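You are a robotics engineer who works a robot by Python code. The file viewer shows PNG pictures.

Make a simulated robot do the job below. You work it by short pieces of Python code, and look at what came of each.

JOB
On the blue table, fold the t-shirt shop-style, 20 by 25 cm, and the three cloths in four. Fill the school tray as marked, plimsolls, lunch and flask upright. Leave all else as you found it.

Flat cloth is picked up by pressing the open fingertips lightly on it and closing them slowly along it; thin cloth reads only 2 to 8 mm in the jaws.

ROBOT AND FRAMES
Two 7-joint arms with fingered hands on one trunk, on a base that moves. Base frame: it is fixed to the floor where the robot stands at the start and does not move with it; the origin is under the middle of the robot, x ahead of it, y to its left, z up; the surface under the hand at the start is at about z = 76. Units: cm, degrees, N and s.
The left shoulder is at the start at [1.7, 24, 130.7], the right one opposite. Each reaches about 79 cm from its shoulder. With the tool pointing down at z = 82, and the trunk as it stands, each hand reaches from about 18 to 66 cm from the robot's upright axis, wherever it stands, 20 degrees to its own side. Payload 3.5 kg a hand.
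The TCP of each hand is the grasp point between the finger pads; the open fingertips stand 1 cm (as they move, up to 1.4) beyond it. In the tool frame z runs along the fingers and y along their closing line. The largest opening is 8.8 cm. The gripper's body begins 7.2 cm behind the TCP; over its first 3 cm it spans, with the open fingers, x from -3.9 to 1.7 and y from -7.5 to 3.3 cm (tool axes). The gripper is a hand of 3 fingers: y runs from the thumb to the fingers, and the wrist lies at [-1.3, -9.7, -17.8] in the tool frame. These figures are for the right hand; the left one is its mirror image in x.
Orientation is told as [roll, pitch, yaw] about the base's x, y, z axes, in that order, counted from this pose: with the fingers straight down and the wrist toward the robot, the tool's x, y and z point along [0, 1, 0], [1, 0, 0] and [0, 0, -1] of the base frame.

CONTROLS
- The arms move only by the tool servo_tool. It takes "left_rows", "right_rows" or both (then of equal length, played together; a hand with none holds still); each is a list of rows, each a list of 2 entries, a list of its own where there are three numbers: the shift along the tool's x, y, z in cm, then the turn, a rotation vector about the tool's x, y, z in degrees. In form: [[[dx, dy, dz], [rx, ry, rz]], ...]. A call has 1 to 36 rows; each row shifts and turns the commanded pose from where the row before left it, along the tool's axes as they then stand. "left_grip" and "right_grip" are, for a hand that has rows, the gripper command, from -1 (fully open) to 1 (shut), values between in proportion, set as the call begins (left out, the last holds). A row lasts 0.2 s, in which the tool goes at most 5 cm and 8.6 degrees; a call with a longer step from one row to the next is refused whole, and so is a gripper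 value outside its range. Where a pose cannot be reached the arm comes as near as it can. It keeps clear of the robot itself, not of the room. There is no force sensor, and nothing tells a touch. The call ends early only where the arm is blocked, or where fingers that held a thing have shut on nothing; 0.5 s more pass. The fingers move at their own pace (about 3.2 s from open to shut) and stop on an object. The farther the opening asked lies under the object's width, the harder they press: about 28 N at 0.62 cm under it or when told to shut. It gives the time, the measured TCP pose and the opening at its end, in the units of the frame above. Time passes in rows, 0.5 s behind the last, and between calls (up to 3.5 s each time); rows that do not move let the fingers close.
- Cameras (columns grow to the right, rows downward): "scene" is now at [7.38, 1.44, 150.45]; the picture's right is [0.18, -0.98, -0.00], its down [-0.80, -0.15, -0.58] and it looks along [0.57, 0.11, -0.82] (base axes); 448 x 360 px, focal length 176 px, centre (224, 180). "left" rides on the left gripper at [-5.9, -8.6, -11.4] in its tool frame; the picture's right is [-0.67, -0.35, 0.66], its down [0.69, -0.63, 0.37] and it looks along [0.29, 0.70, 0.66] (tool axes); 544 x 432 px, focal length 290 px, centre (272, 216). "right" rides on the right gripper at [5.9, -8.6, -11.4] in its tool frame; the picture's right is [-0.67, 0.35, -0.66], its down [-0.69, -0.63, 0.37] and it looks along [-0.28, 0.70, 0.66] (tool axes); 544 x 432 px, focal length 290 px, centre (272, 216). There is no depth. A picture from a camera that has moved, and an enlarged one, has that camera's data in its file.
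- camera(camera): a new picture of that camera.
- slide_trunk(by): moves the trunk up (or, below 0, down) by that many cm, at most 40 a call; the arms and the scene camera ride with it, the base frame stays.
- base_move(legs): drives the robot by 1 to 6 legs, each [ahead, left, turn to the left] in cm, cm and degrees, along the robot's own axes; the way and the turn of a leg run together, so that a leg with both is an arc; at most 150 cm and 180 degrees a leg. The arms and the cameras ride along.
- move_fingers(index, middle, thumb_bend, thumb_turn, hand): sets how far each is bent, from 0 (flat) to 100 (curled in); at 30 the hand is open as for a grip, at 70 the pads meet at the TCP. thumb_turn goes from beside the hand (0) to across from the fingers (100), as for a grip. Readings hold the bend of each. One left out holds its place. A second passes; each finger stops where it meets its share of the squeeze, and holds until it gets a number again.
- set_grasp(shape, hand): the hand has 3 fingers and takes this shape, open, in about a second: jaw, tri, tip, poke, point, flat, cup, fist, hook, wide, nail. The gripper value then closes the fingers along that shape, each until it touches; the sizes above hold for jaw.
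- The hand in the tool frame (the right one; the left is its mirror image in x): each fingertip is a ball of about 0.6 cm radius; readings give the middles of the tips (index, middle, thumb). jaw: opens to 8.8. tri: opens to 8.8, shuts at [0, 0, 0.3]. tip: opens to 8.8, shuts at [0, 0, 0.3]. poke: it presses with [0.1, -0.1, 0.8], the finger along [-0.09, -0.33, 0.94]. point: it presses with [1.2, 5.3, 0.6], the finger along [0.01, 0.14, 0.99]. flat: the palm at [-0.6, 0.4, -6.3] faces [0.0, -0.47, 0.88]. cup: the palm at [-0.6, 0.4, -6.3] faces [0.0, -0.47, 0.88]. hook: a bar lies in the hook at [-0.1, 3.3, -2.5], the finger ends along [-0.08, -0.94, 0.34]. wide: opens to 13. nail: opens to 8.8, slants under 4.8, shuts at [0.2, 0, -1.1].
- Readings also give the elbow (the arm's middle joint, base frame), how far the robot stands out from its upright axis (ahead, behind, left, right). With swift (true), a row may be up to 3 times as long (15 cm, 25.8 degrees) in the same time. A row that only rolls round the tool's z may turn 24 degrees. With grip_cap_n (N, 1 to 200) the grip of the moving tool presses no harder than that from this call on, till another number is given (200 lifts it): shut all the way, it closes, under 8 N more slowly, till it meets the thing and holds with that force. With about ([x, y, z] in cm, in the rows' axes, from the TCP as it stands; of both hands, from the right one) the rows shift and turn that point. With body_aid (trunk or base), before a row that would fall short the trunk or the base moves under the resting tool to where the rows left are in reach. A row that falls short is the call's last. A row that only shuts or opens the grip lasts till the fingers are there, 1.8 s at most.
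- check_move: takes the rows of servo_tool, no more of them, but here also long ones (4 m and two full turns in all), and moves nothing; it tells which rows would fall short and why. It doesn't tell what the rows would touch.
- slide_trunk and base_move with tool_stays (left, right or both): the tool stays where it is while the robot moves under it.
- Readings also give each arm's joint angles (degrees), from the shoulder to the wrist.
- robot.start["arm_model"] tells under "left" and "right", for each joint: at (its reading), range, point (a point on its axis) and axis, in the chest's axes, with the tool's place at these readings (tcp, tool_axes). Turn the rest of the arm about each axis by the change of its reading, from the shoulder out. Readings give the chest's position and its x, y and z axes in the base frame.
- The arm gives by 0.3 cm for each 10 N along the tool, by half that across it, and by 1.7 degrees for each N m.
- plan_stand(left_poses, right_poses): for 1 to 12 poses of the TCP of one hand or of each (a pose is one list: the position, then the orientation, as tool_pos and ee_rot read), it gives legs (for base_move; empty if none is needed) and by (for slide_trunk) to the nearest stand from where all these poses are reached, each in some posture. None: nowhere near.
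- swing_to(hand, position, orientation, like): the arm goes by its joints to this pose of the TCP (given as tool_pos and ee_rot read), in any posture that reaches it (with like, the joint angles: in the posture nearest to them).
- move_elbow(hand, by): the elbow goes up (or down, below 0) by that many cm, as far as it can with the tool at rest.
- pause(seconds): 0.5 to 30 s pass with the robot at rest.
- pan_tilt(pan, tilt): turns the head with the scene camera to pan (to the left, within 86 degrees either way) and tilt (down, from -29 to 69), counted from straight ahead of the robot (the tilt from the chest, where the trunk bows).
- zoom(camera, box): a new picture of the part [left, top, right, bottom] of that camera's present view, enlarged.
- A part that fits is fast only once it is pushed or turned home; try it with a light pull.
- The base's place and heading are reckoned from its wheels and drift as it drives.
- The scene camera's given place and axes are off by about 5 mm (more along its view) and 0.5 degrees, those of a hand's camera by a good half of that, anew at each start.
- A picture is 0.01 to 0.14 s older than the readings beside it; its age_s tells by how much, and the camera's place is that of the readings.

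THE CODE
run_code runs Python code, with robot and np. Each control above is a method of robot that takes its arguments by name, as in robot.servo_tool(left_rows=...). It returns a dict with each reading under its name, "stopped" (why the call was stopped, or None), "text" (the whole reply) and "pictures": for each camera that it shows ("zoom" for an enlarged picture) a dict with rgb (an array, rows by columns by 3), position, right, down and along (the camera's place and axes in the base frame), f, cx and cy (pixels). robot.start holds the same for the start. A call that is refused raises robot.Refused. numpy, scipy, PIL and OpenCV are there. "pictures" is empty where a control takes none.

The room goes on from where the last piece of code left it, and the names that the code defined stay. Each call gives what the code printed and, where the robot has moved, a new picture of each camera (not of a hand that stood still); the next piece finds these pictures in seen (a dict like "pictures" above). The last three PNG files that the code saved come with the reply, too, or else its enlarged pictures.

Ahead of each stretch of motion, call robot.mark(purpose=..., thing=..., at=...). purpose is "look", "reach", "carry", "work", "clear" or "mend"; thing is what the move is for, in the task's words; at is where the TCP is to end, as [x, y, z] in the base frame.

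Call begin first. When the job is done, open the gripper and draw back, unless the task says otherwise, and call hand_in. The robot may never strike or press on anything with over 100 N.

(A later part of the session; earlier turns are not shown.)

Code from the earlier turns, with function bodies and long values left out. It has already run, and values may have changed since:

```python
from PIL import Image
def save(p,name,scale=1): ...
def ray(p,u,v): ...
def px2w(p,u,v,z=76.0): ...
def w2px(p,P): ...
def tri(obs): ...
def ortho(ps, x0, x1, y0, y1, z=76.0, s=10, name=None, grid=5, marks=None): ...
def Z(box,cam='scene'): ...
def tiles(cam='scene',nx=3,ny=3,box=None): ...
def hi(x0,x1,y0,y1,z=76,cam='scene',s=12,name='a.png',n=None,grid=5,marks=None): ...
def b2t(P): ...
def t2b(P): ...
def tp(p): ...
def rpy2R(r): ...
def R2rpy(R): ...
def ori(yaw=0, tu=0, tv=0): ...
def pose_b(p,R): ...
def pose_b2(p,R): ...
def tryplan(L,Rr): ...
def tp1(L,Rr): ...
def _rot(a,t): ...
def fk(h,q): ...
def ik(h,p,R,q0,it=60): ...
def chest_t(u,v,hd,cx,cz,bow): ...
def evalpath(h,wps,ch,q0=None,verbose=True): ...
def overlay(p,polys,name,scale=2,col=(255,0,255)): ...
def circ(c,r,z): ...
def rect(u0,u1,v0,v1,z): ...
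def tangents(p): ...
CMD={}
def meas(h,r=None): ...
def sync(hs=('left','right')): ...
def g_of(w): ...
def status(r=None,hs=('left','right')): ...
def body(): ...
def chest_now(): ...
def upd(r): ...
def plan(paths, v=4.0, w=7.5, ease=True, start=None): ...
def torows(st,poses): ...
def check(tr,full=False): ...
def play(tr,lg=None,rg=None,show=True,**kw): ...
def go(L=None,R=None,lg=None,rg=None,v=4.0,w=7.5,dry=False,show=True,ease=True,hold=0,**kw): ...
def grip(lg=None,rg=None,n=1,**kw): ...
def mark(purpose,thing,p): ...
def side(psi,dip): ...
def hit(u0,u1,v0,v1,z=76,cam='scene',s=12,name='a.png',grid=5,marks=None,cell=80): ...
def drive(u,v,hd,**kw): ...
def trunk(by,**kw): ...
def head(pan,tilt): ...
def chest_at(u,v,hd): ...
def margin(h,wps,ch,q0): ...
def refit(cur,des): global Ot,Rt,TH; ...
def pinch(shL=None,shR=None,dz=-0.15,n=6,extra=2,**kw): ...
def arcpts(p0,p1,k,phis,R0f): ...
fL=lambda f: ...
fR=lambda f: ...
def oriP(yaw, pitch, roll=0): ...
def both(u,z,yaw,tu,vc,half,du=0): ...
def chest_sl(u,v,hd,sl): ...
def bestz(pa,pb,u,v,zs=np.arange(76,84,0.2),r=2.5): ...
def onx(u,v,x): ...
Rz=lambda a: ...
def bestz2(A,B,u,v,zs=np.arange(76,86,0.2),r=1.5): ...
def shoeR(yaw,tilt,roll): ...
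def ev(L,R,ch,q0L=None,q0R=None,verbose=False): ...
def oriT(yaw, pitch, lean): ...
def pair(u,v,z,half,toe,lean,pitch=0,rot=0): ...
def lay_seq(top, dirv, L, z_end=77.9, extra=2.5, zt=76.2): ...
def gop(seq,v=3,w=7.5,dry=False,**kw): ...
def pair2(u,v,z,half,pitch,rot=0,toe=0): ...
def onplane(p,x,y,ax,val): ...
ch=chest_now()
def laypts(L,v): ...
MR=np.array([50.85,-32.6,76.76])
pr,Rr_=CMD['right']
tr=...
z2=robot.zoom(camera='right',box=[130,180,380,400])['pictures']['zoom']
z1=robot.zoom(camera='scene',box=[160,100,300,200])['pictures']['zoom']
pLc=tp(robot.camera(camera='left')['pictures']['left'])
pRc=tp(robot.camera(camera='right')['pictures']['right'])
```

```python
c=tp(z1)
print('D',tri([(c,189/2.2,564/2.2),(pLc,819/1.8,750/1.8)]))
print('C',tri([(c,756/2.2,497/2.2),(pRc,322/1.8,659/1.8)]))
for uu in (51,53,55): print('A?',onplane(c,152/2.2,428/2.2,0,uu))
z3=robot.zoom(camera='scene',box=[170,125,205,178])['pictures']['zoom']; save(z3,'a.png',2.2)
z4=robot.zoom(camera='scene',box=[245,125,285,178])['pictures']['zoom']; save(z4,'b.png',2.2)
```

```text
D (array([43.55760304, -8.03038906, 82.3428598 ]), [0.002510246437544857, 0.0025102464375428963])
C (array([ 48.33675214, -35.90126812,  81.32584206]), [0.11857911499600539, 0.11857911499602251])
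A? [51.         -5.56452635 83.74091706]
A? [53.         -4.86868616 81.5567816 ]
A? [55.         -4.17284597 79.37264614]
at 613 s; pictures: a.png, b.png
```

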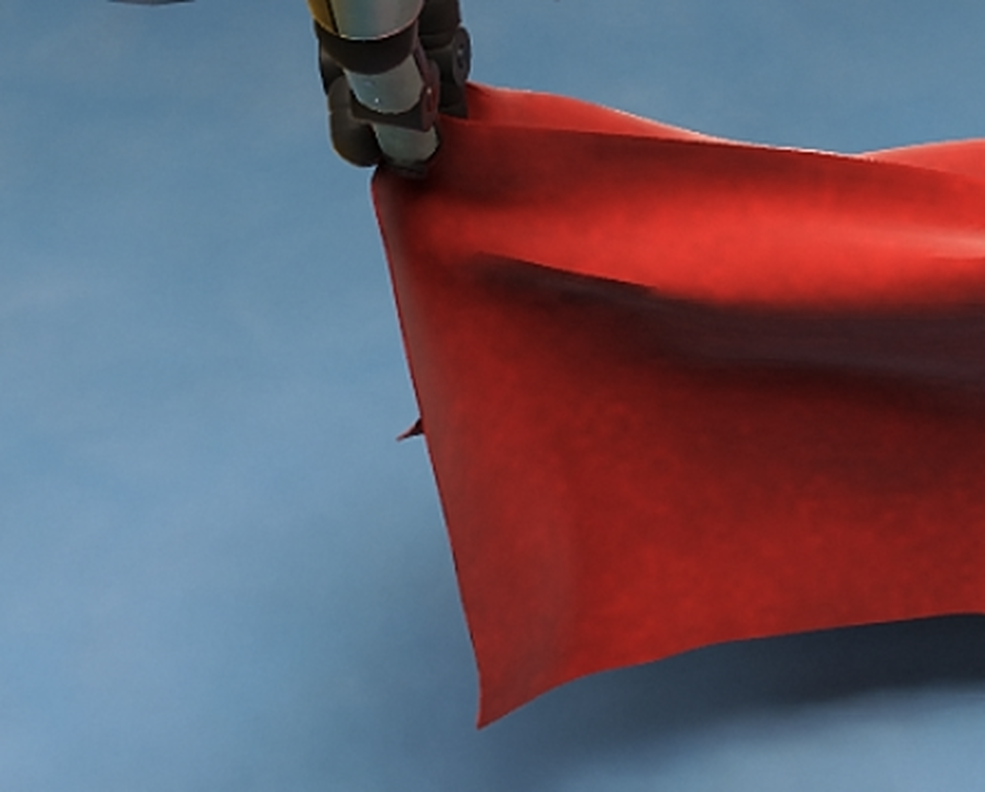

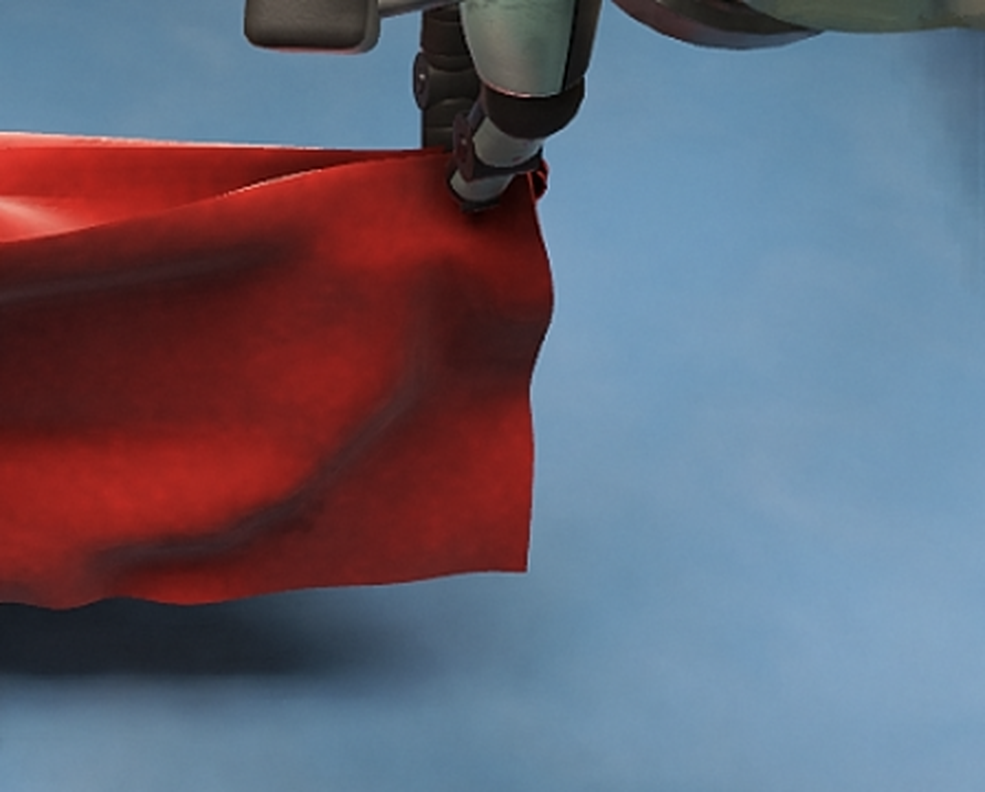

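```python
def lp(L,v,du): return [np.array([u+du*f,v,76.2+h]) for u,h,f in ((54,L+1.0,0),(50.5,L-1.8,0),(46,L-2.8,0.2),(41.5,0.65*L,0.5),(37,0.42*L,0.8),(34,0.25*L,1),(32,1.5,1))]
pit=[4,7,11,15,19,21,22]
Lw=[(p,oriP(0,a)) for p,a in zip(lp(13.2,-7.2,0),pit)]
Rw=[(p,oriP(0,a)) for p,a in zip(lp(11.7,-33.1,1.0),pit)]
evalpath('left',Lw,ch,np.array([70,46,-47,103,73,-105,95.])); evalpath('right',Rw,ch,np.array([69,44,-46,102,71,-104,92.]));
tr=go(L=Lw,R=Rw,dry=True,v=2.2)
```

```text
left [54.  -7.2 90.4] err 0.0 0 q [ 69  43 -47  95  66 -96  86] elb [ 26  16 102] wr [ 43  -6 107]
left [50.5 -7.2 87.6] err 0.0 0 q [ 63  45 -49 105  59 -96  93] elb [ 24  18 100] wr [ 39  -6 104]
left [46.  -7.2 86.6] err 0.0 0 q [  57   48  -51  117   53 -101  101] elb [22 20 98] wr [ 33  -6 102]
left [41.5 -7.2 84.8] err 0.0 0 q [  50   49  -54  127   43 -105  108] elb [19 21 96] wr [28 -6 99]
left [37.  -7.2 81.7] err 0.0 0 q [  42   48  -59  133   29 -106  113] elb [16 22 93] wr [22 -6 95]
left [34.  -7.2 79.5] err 0.0 0 q [  37   48  -64  134   20 -107  116] elb [14 22 92] wr [19 -6 93]
left [32.  -7.2 77.7] err 0.0 0 q [  34   47  -67  134   13 -106  117] elb [12 22 91] wr [16 -6 91]
right [ 54.  -33.1  88.9] err 0.0 0 q [ 67  41 -47  93  63 -95  85] elb [ 25 -56 101] wr [ 43 -34 106]
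right [ 50.5 -33.1  86.1] err 0.0 0 q [ 61  43 -49 103  56 -95  91] elb [ 23 -58  99] wr [ 39 -34 103]
right [ 46.2 -33.1  85.1] err 0.0 0 q [ 55  45 -50 115  49 -99  99] elb [ 21 -60  97] wr [ 33 -34 101]
right [ 42.  -33.1  83.8] err 0.0 0 q [  49   46  -53  124   41 -103  105] elb [ 19 -61  95] wr [ 28 -34  98]
right [ 37.8 -33.1  81.1] err 0.0 0 q [  41   46  -58  130   28 -104  110] elb [ 16 -62  93] wr [ 23 -34  95]
right [ 35.  -33.1  79.1] err 0.0 0 q [  37   46  -62  132   19 -104  113] elb [ 13 -62  91] wr [ 20 -34  92]
right [ 33.  -33.1  77.7] err 0.0 0 q [  33   46  -65  133   13 -104  114] elb [ 12 -63  90] wr [ 17 -34  91]
15 rows: every row is in reach
left fingertips at the last pose, as now bent (base frame): [[32.2, -1.4, 77.5], [31.2, -0.1, 77.4], [31.5, -1.1, 77.3]]
right fingertips at the last pose, as now bent (base frame): [[38.4, -25.3, 77.6], [38.6, -26.7, 77.7], [37.5, -26.0, 77.4]]
at 613 s; pictures: scene
```

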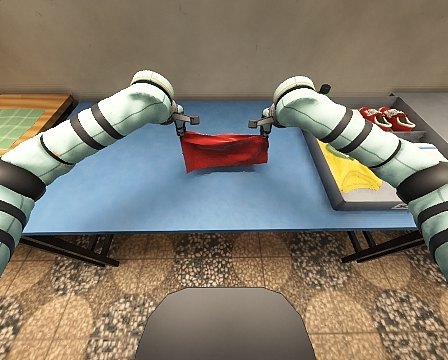

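```python
Lw=[(p+[3,0,0],R_) for p,R_ in Lw]; Rw=[(p+[3,0,0],R_) for p,R_ in Rw]
mark('work','red cloth',Rw[-1][0])
go(L=Lw,R=Rw,v=[2.2,2.0,2.2,2.2,2.2,2.0,1.5])
ts=hit(26,58,-42,0,z=76.4,s=24,name='a.png',grid=2)
```

```text
left p [34.97 -7.34 77.74] dev [-0.03 -0.14  0.04] rdev 0.2 w 0.0 q [  36   47  -64  130   14 -102  114] elb [13 22 91]
    tips [[35.47, -7.94, 77.5], [34.86, -6.42, 77.24], [34.8, -7.45, 77.37]] bend [67.0, 72.0, 70.0, 100.0]
right p [ 36.   -33.16  77.68] dev [-0.   -0.06 -0.02] rdev 0.3 w 0.27 q [  35   45  -62  128   14 -100  111] elb [ 13 -62  90]
    tips [[36.57, -32.49, 77.62], [36.45, -33.99, 77.71], [35.61, -33.03, 77.45]] bend [70.0, 71.0, 68.0, 100.0]
at 617 s; pictures: scene, right, left, a.png
```

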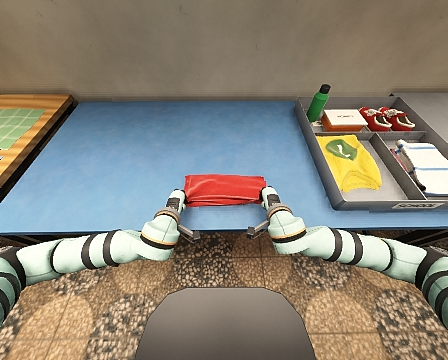

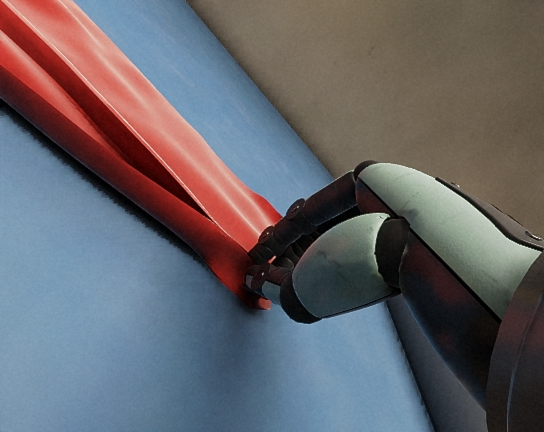

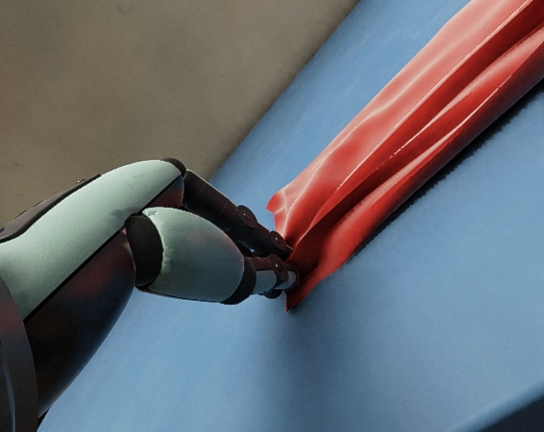

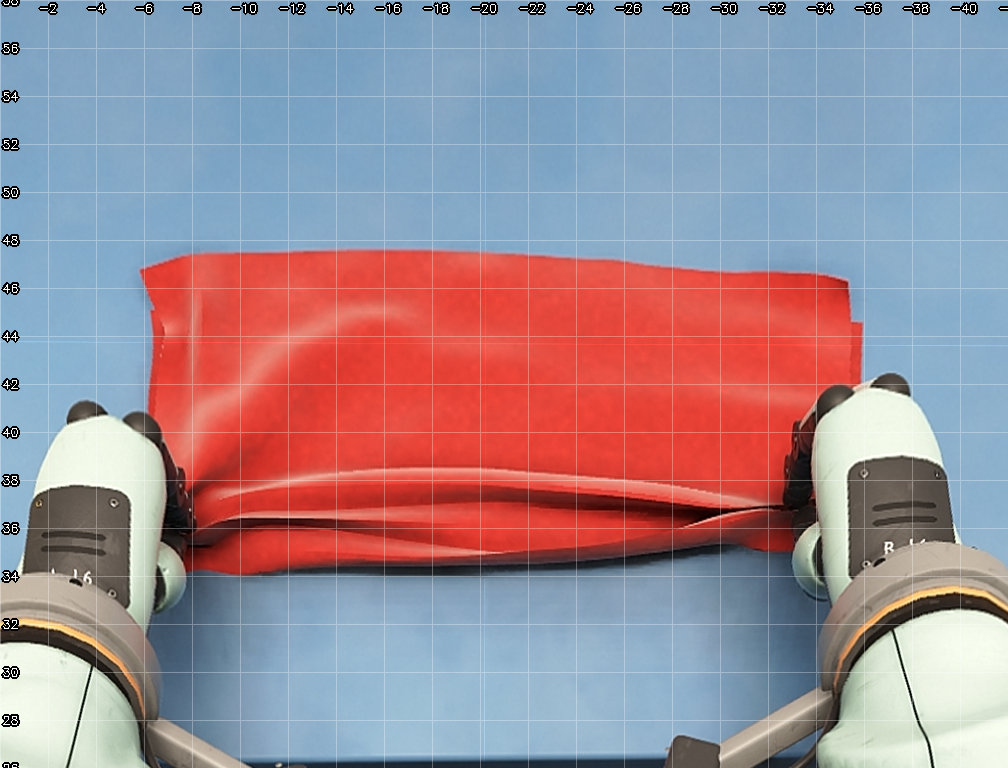

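```python
pl,Rl=CMD['left']; pr,Rr_=CMD['right']
go(L=[(pl+[-2.2,0,0.2],oriP(0,27))],R=[(pr+[-2.2,0,0.2],oriP(0,27))],v=1.0)
ts=hit(26,58,-42,0,z=76.4,s=24,name='a.png',grid=2)
```

```text
left p [32.81 -7.34 77.89] dev [ 0.01 -0.14 -0.01] rdev 0.1 w 0.0 q [  32   47  -67  133    5 -104  117] elb [11 22 90]
    tips [[33.33, -7.94, 77.69], [32.74, -6.42, 77.38], [32.67, -7.45, 77.5]] bend [67.0, 72.0, 70.0, 100.0]
right p [ 33.79 -33.12  77.88] dev [-0.01 -0.02 -0.02] rdev 0.1 w 0.27 q [  32   46  -66  131    4 -101  114] elb [ 11 -63  90]
    tips [[34.37, -32.45, 77.87], [34.24, -33.95, 77.94], [33.42, -32.99, 77.62]] bend [70.0, 71.0, 68.0, 100.0]
at 618 s; pictures: scene, right, left, a.png
```

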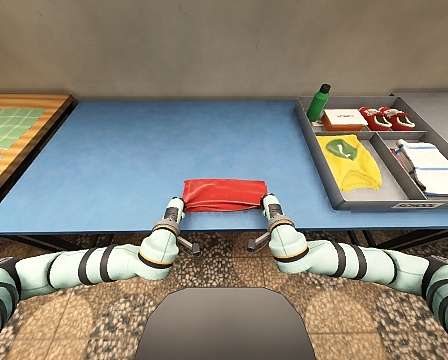

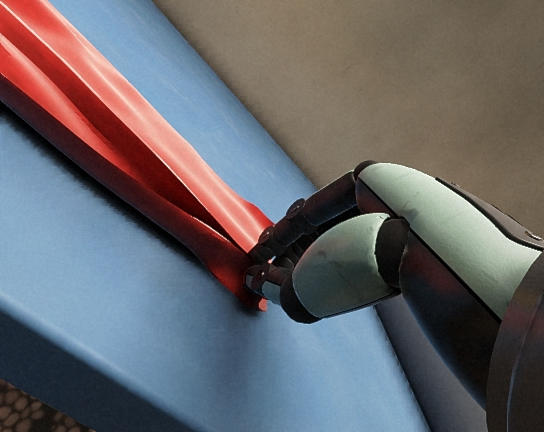

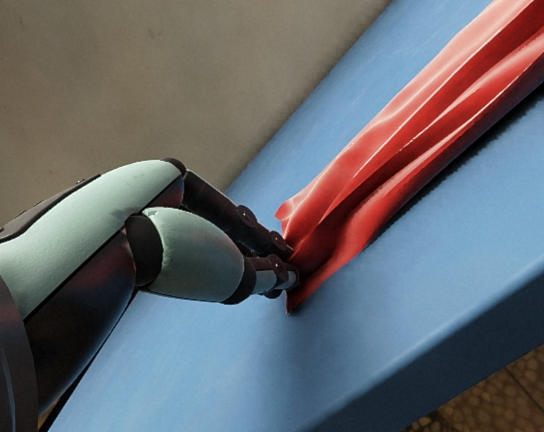

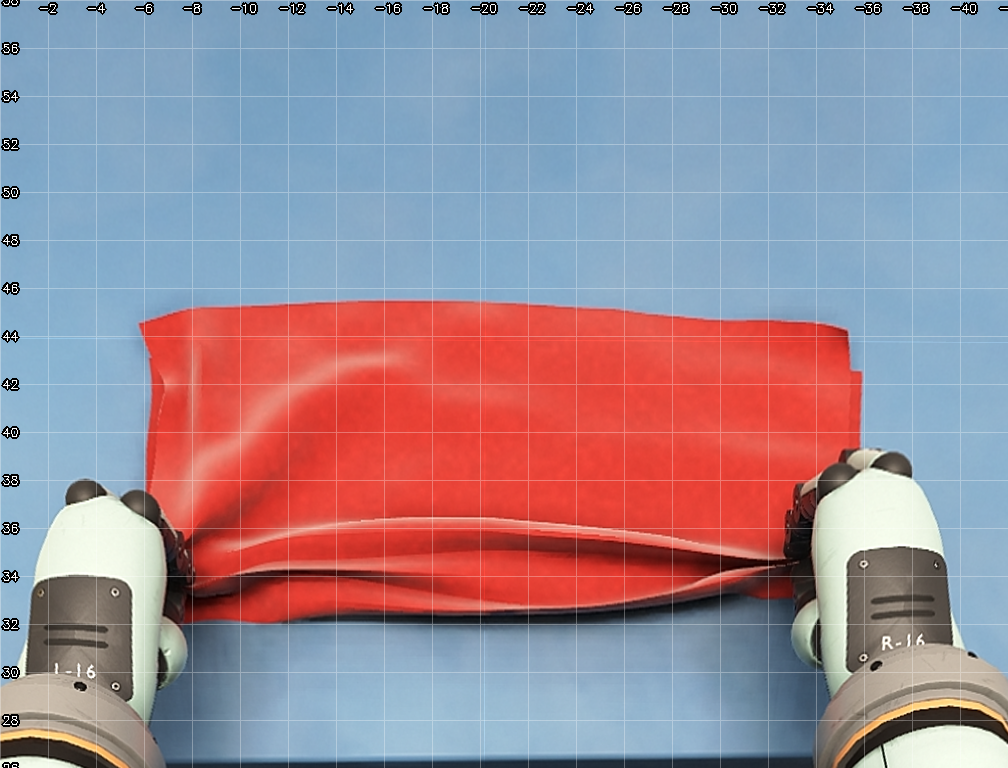

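```python
pl,Rl=CMD['left']; pr,Rr_=CMD['right']
mark('clear','red cloth',pr+[0,0,6])
ds=([0,0,0.1],[-0.1,0,0.3],[-0.3,0,0.6],[-0.6,0,0.95],[-0.9,0,1.4],[-1.1,0,2.0],[-1.1,0,3.0],[-0.8,0,4.4],[-0.3,0,5.6],[0,0,6.2])
pp=(27,27,26,25,24,23,21,19,17,16)
play({'left':[(pl+np.array(d),oriP(0,a)) for d,a in zip(ds,pp)],'right':[(pr+np.array(d),oriP(0,a)) for d,a in zip(ds,pp)]},lg=g_of(4.6),rg=g_of(4.6))
ts=hit(26,58,-42,0,z=76.4,s=24,name='a.png',grid=2)
```

```text
left p [32.78 -7.31 84.08] dev [-0.02 -0.11 -0.02] rdev 0.4 w 4.64 q [  35   44  -51  142   37 -120  110] elb [13 21 90]
    tips [[35.66, -7.83, 84.63], [35.72, -6.45, 84.62], [29.95, -7.35, 82.92]] bend [49.0, 49.0, 49.0, 100.0]
right p [ 33.79 -33.12  84.07] dev [-0.01 -0.02 -0.03] rdev 0.3 w 4.62 q [  34   42  -49  140   36 -118  107] elb [ 13 -61  90]
    tips [[36.69, -32.67, 84.57], [36.63, -34.04, 84.6], [30.99, -33.11, 82.97]] bend [50.0, 49.0, 48.0, 100.0]
at 621 s; pictures: scene, right, left, a.png
```

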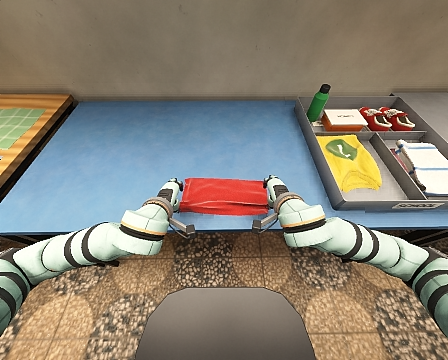

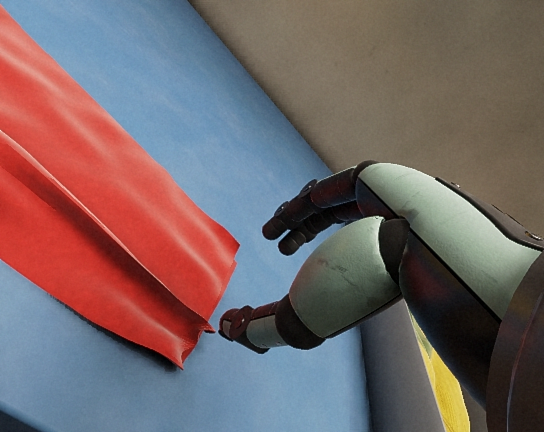

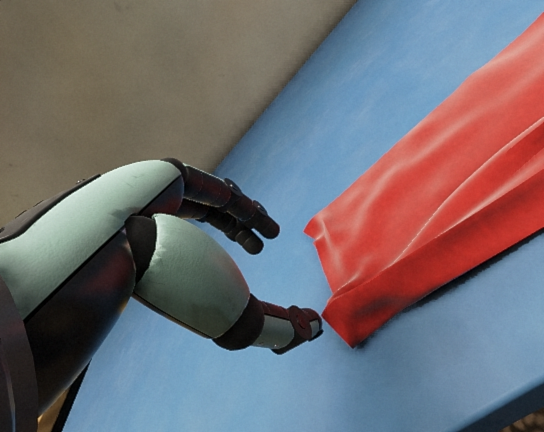

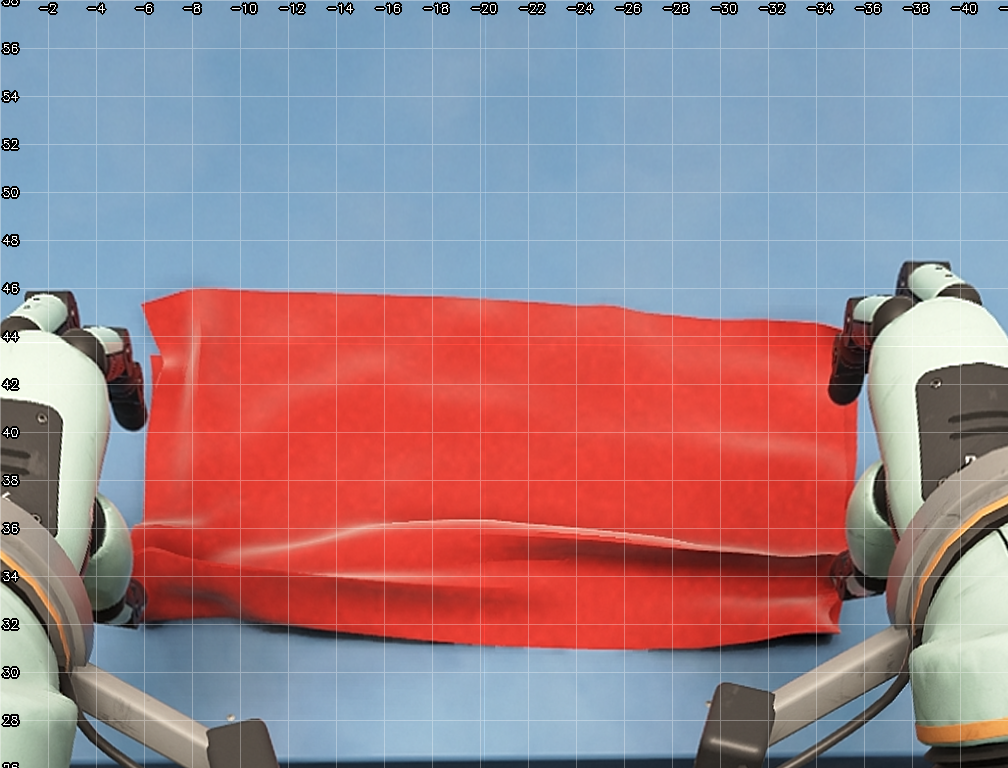

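```python
pLc=tp(robot.camera(camera='left')['pictures']['left']); pRc=tp(robot.camera(camera='right')['pictures']['right'])
zr=robot.zoom(camera='right',box=[40,190,270,390])['pictures']['zoom']; save(zr,'a.png',2)
zl=robot.zoom(camera='left',box=[290,160,544,370])['pictures']['zoom']; save(zl,'b.png',2)
zs=robot.zoom(camera='scene',box=[172,168,278,225])['pictures']['zoom']; save(zs,'c.png',2.4)
print(pLc['position'],pRc['position'])
```

```text
[ 21.29662265 -13.12536121  92.75      ] [ 22.36293363 -27.27203152  92.69      ]
at 621 s; pictures: a.png, b.png, c.png
```

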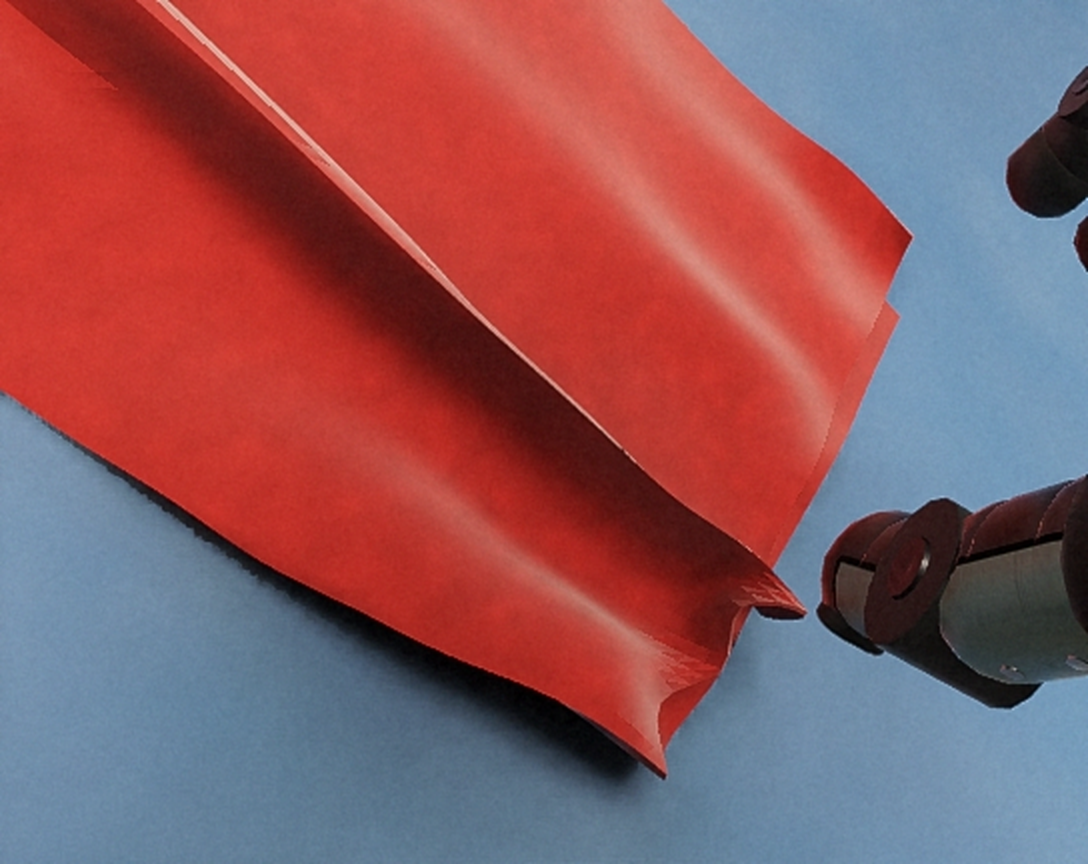

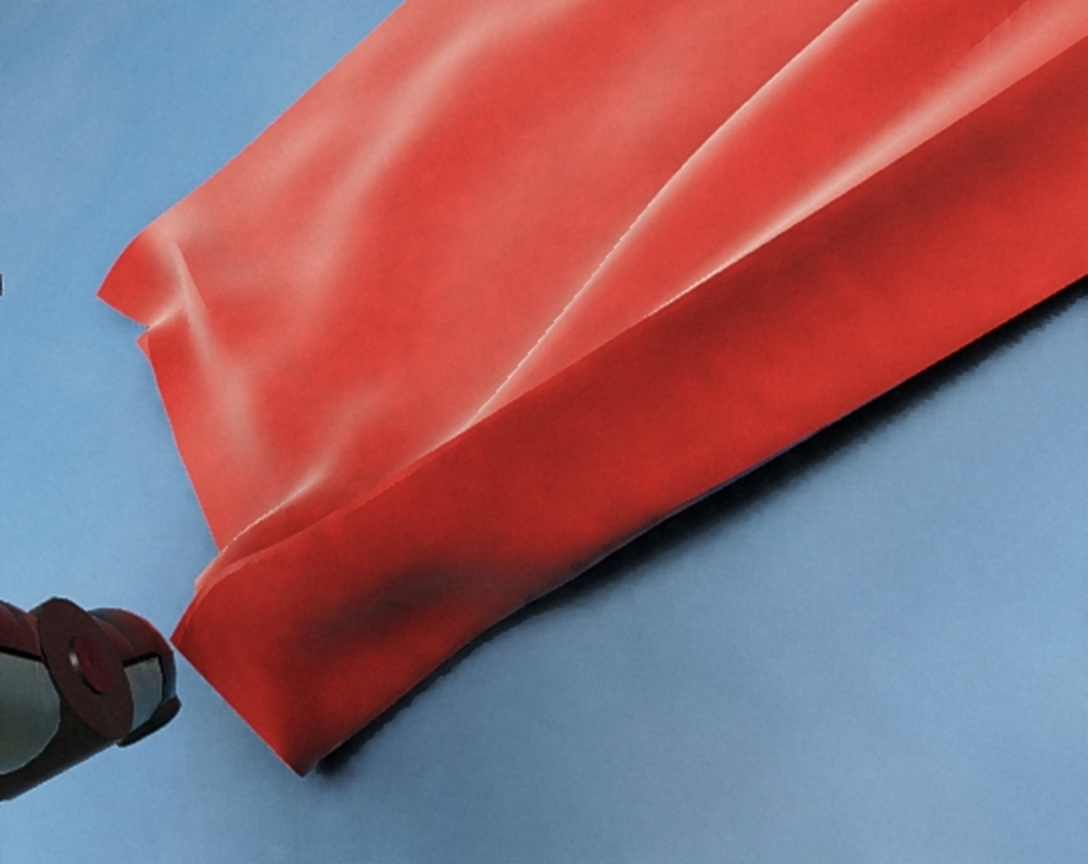

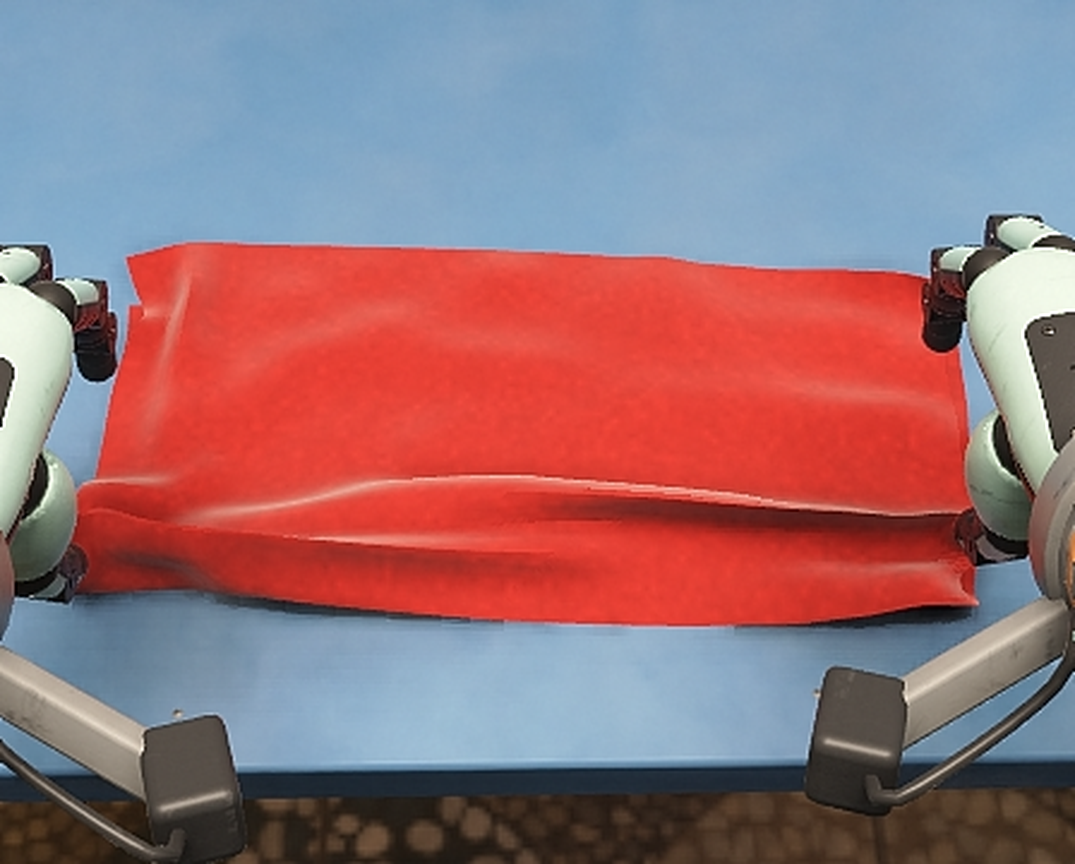

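```python
def curve3(pa,ptsA,sa,pb,ptsB,sb):
    B=np.array(ptsB,float)/sb; out=[]
    for x,y in ptsA:
        best=None
        for z in np.arange(76,81,0.02):
            X=px2w(pa,x/sa,y/sa,z); q=w2px(pb,X[None])[0]
            e=abs(q[1]-np.interp(q[0],B[:,0],B[:,1]))
            if best is None or e<best[0]: best=(e,X)
        print(np.round(best[1],1),round(best[0],2))
a,b,c=tp(zr),tp(zl),tp(zs)
print('right pleat'); curve3(a,[(165,0),(330,160),(470,305),(640,468),(770,570),(805,612)],2,c,[(380,482),(460,476),(540,477),(650,487),(760,502),(880,515),(955,513)],2.4)
print('right nose'); curve3(a,[(0,390),(280,572),(560,700),(665,777)],2,c,[(300,607),(450,620),(620,626),(790,623),(900,607),(977,604)],2.4)
print('left far ridge'); curve3(b,[(855,0),(690,160),(560,315),(480,415)],2,c,[(200,517),(290,503),(380,482),(460,476),(540,477),(650,487)],2.4)
print('left near ridge'); curve3(b,[(1088,35),(850,190),(660,310),(400,470),(230,575)],2,c,[(80,512),(115,510),(200,530),(300,540),(420,548),(550,555)],2.4)
print('left nose'); curve3(b,[(1088,275),(800,440),(500,620),(303,775)],2,c,[(75,592),(210,590),(300,607),(450,620),(620,626)],2.4)
print('corners R',px2w(a,912/2,237/2,76.4),px2w(a,899/2,316/2,76.3),'L',px2w(b,98/2,294/2,76.4),px2w(b,137/2,342/2,76.3))
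```

```text
right pleat
[ 35.5 -23.   77.5] 0.02
[ 35.  -25.9  77.7] 0.01
[ 34.6 -28.6  77.7] 0.01
[ 34.1 -31.8  77.9] 0.0
[ 34.2 -34.4  77.8] 0.02
[ 34.5 -35.6  77.1] 0.01
right nose
[ 31.1 -25.4  76. ] 0.86
[ 31.2 -29.1  76. ] 0.51
[ 31.3 -32.8  77. ] 0.01
[ 31.7 -34.9  76.3] 0.01
left far ridge
[ 35.6 -19.2  77.7] 0.04
[ 35.7 -16.2  77.3] 0.03
[ 35.1 -13.2  77.1] 0.03
[ 35.  -11.2  76.6] 0.02
left near ridge
[ 33.  -20.   77.4] 0.01
[ 33.  -16.8  77.9] 0.01
[ 33.  -14.1  78.4] 0.01
[ 33.1 -10.1  79. ] 0.0
[34.1 -6.9 78.5] 0.03
left nose
[ 31.2 -17.8  76.4] 0.02
[ 31.3 -14.2  76.9] 0.01
[32.4 -9.5 76. ] 0.32
[32.3 -5.5 76. ] 1.27
corners R [ 44.58236623 -35.05476982  76.4       ] [ 42.35546447 -35.55197146  76.3       ] L [45.40876849 -5.82855352 76.4       ] [43.018149   -6.18909667 76.3       ]
at 621 s; pictures: none, as the robot has not moved
```

```python
o=oriP(0,16)
def two(u,z): return ((u,-10.8,z),o),((u,-30.2,z),o)
mark('work','red cloth',[36,-30.2,78.5])
gop([two(38.5,82.6),two(40.6,80.2),two(40.2,78.55),two(36.0,78.5)],v=[2.4,1.6,1.1,1.0])
ts=hit(26,52,-40,-2,z=76.4,s=26,name='a.png',grid=2)
```

```text
left p [ 36.   -10.85  78.53] dev [-0.   -0.05  0.03] rdev 0.3 w 4.64 q [  38   38  -58  127   26 -108  109] elb [15 18 89]
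    tips [[38.88, -11.37, 79.08], [38.93, -9.99, 79.07], [33.17, -10.9, 77.37]] bend [49.0, 49.0, 49.0, 100.0]
right p [ 36.03 -30.3   78.47] dev [ 0.03 -0.1  -0.03] rdev 0.2 w 4.62 q [  37   38  -57  127   25 -107  107] elb [ 14 -59  89]
    tips [[38.94, -29.85, 78.96], [38.87, -31.22, 78.99], [33.24, -30.28, 77.38]] bend [50.0, 49.0, 48.0, 100.0]
at 624 s; pictures: scene, right, left, a.png
```

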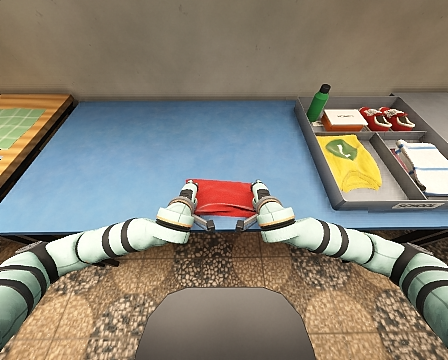

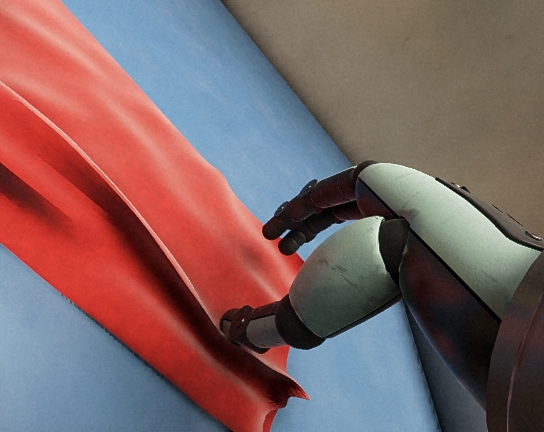

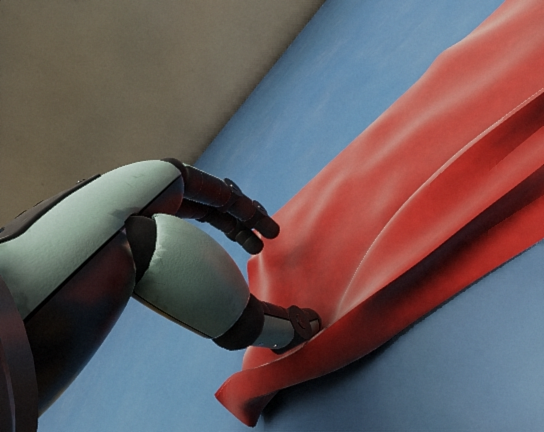

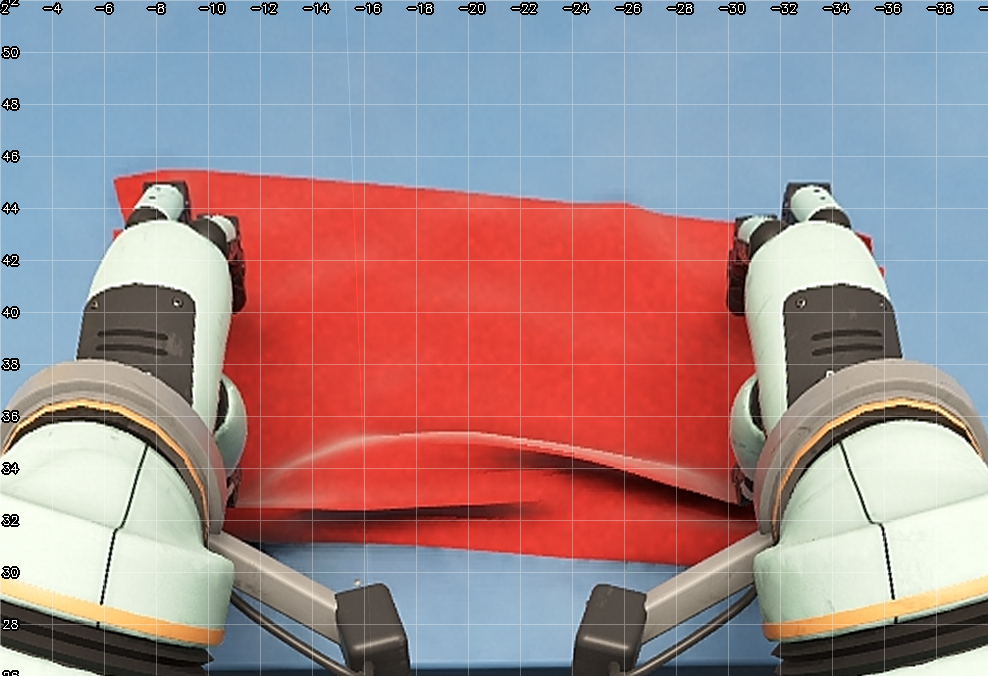

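```python
go(L=[((33.0,-10.8,78.45),o)],R=[((34.3,-30.2,78.45),o)],v=1.0)
ts=hit(24,50,-40,-2,z=76.4,s=26,name='a.png',grid=2)
```

```text
left p [ 33.04 -10.9   78.41] dev [ 0.04 -0.1  -0.04] rdev 0.3 w 4.64 q [  35   38  -60  131   24 -113  112] elb [13 18 88]
    tips [[35.92, -11.42, 78.96], [35.98, -10.04, 78.95], [30.21, -10.95, 77.25]] bend [49.0, 49.0, 49.0, 100.0]
right p [ 34.34 -30.22  78.49] dev [ 0.04 -0.02  0.04] rdev 0.2 w 4.62 q [  35   38  -58  130   24 -110  108] elb [ 13 -59  88]
    tips [[37.25, -29.78, 78.98], [37.18, -31.15, 79.01], [31.54, -30.21, 77.4]] bend [50.0, 49.0, 48.0, 100.0]
at 625 s; pictures: scene, right, left, a.png
```

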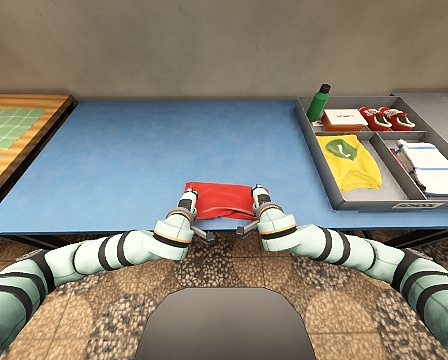

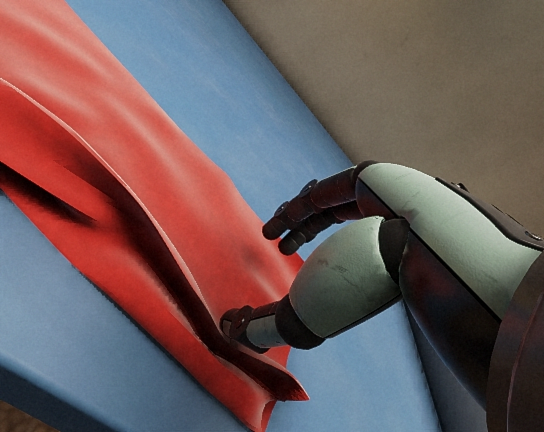

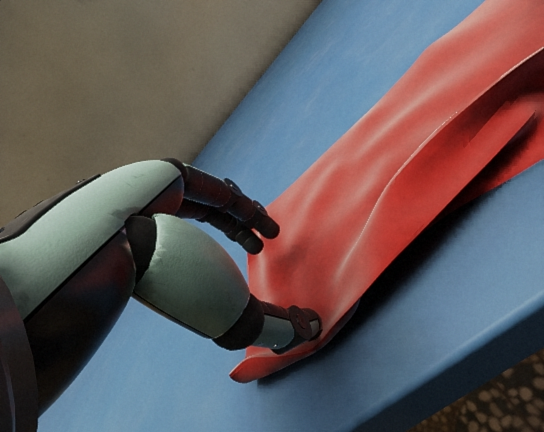

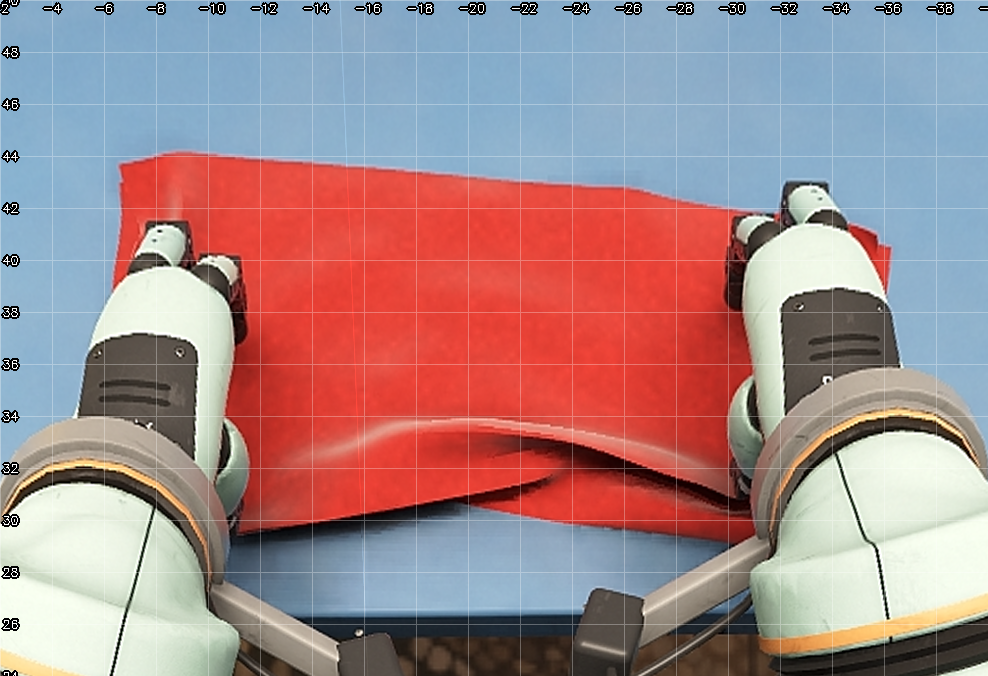

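```python
mark('clear','red cloth',[37,-30,84])
go(L=[((33.3,-10.6,80.5),oriP(-3,15)),((34.5,-9.5,84.0),oriP(-16,12))],R=[((34.6,-30.4,80.5),oriP(3,15)),((37,-31.5,84.0),oriP(16,12))],v=2.2)
ts=hit(24,50,-40,-2,z=76.4,s=26,name='a.png',grid=2)
pLc=tp(robot.camera(camera='left')['pictures']['left']); pRc=tp(robot.camera(camera='right')['pictures']['right'])
A_=ortho(pLc,24,50,-21,-2,76.4,26,'b.png',2); B_=ortho(pRc,24,50,-40,-21,76.4,26,'c.png',2)
Image.fromarray(np.hstack([np.array(Image.open('b.png')),np.array(Image.open('c.png'))])).save('b.png')
import os; os.remove('c.png')
```

```text
left p [34.53 -9.61 83.99] dev [ 0.03 -0.11 -0.01] rdev 0.2 w 4.64 q [ 43  51 -52 138  43 -98  95] elb [16 23 95]
    tips [[37.18, -10.92, 84.33], [37.62, -9.61, 84.32], [31.73, -8.85, 83.04]] bend [49.0, 49.0, 49.0, 100.0]
right p [ 37.02 -31.53  84.05] dev [ 0.02 -0.03  0.05] rdev 0.1 w 4.62 q [ 45  51 -51 133  44 -93  90] elb [ 16 -64  95]
    tips [[39.72, -30.29, 84.33], [40.03, -31.63, 84.37], [34.26, -32.3, 83.16]] bend [50.0, 49.0, 48.0, 100.0]
at 626 s; pictures: scene, right, left, a.png, b.png
```

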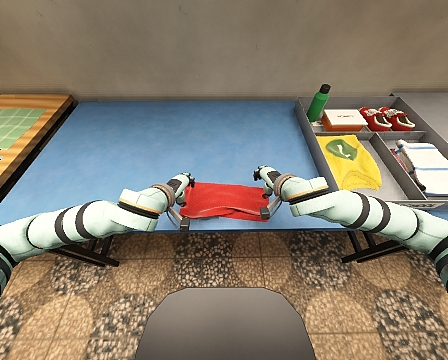

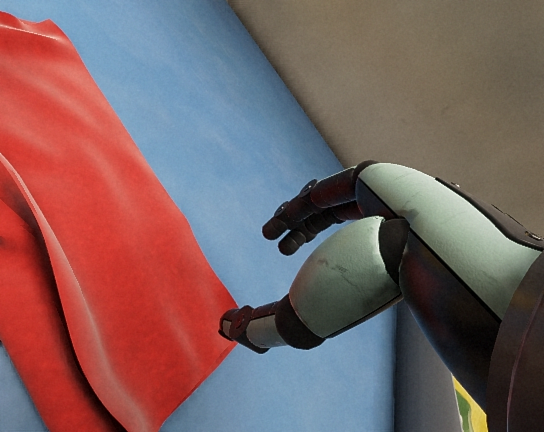

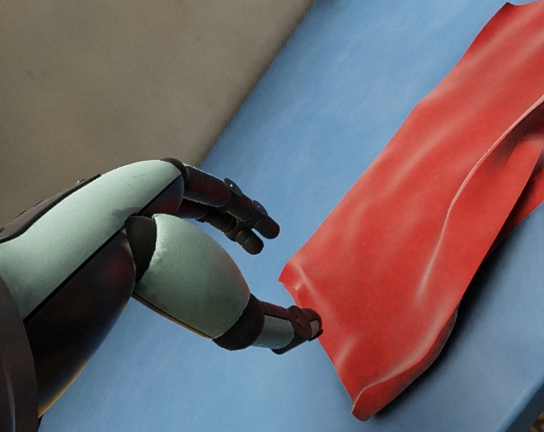

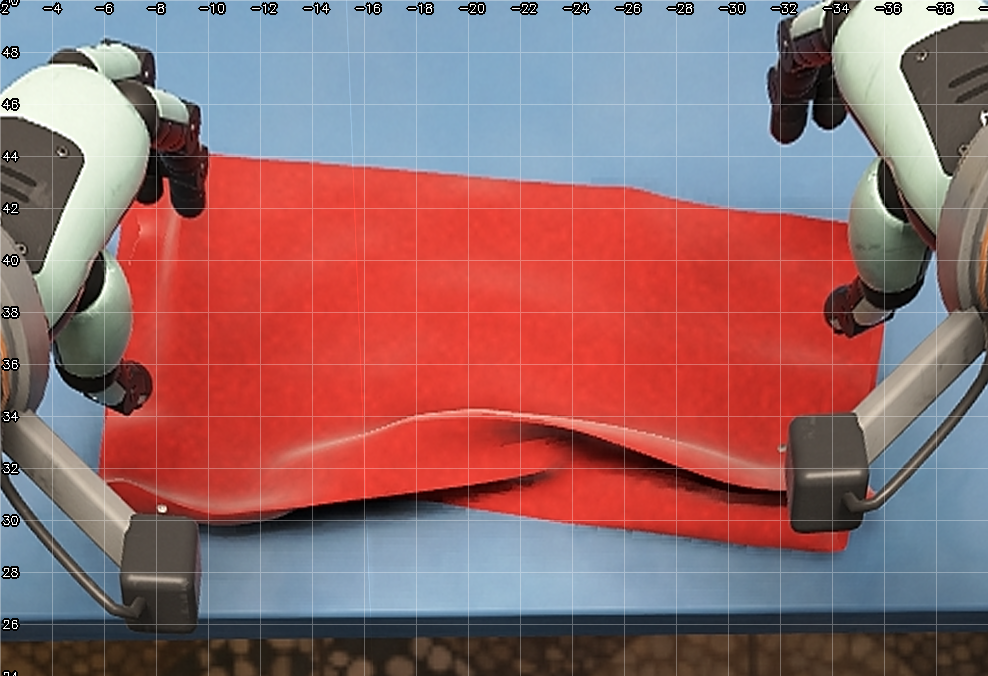

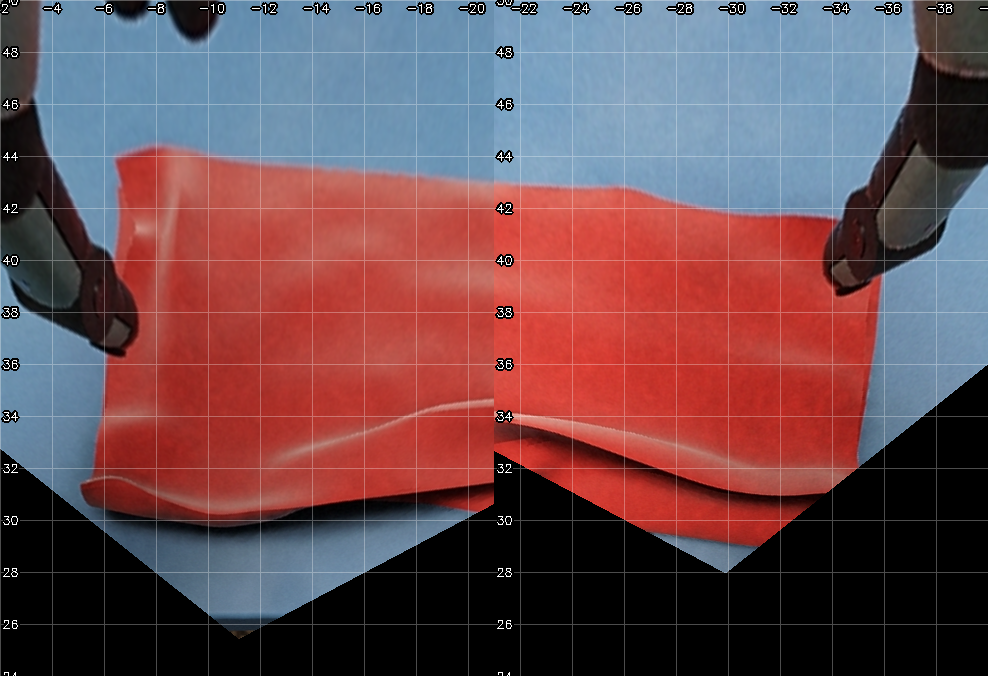

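```python
NL=np.array([32.4,-20.25,77.0]); FR=np.array([40.1,-21.0,76.88])
oL=ori(-95.6,10); oR=ori(84.4,-3)
Lw=[((33.5,-13,84),ori(-55,10,-6)),(NL+[0,1,5],ori(-92,10)),(NL+[0,0,2.5],oL),(NL,oL)]
Rw=[((39.5,-28.5,84),ori(50,2,6)),(FR+[0.3,-1,5],ori(81,-3)),(FR+[0,0,2.5],oR),(FR,oR)]
ch=chest_now()
up=[(NL+[4,0,12],ori(-92,10)),(NL+[8,0,22],ori(-90,10))]; upR=[(FR+[4,0,12],ori(88,-3)),(FR+[8,0.7,22],ori(90,-3))]
evalpath('left',Lw+up,ch,np.array([43,51,-52,138,43,-98,95.])); evalpath('right',Rw+upR,ch,np.array([45,51,-51,133,44,-93,90.]));
tr=go(L=Lw+up,R=Rw+upR,dry=True,v=3,w=8)
```

```text
left [ 33.5 -13.   84. ] err 0.0 0 q [ 56  61 -63 132  51 -57  51] elb [ 19  25 102] wr [ 26  -3 100]
left [ 32.4 -19.2  82. ] err 0.0 0 q [ 78  50 -81 118  79 -48   6] elb [ 26  18 106] wr [ 31 -10 100]
left [ 32.4 -20.2  79.5] err 0.0 0 q [ 77  47 -83 113  80 -46   0] elb [ 26  17 105] wr [ 31 -11  97]
left [ 32.4 -20.2  77. ] err 0.0 0 q [ 74  45 -83 111  78 -45  -2] elb [ 26  16 103] wr [ 31 -11  95]
left [ 36.4 -20.2  89. ] err 0.0 0 q [ 88  51 -78 112  98 -51  -1] elb [ 27  17 111] wr [ 35 -11 107]
left [ 40.4 -20.2  99. ] err 0.0 0 q [ 99  53 -74 104 117 -60  -5] elb [ 27  16 117] wr [ 39 -11 117]
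right [ 39.5 -28.5  84. ] err 0.0 0 q [ 62  58 -61 116  71 -55  41] elb [ 21 -64 103] wr [ 34 -39 101]
right [ 40.4 -22.   81.9] err 0.0 0 q [ 76  44 -72  94 106 -56  -6] elb [ 27 -56 104] wr [ 41 -32 100]
right [ 40.1 -21.   79.4] err 0.0 0 q [ 74  40 -72  90 107 -56 -12] elb [ 27 -55 102] wr [ 41 -31  97]
right [ 40.1 -21.   76.9] err 0.0 0 q [ 71  38 -72  87 105 -55 -15] elb [ 26 -54 101] wr [ 41 -31  95]
right [ 44.1 -21.   88.9] err 0.0 0 q [ 84  40 -67  83 123 -69 -16] elb [ 29 -54 107] wr [ 46 -31 107]
right [ 48.1 -20.3  98.9] err 0.0 0 q [ 95  36 -63  67 137 -85 -17] elb [ 30 -50 113] wr [ 50 -30 117]
21 rows: every row is in reach
left fingertips at the last pose, as now bent (base frame): [[42.7, -14.9, 98.7], [44.0, -14.6, 98.9], [41.9, -9.0, 98.7]]
right fingertips at the last pose, as now bent (base frame): [[48.9, -7.6, 98.7], [50.3, -7.3, 98.6], [50.7, -13.3, 98.7]]
at 626 s; pictures: scene
```

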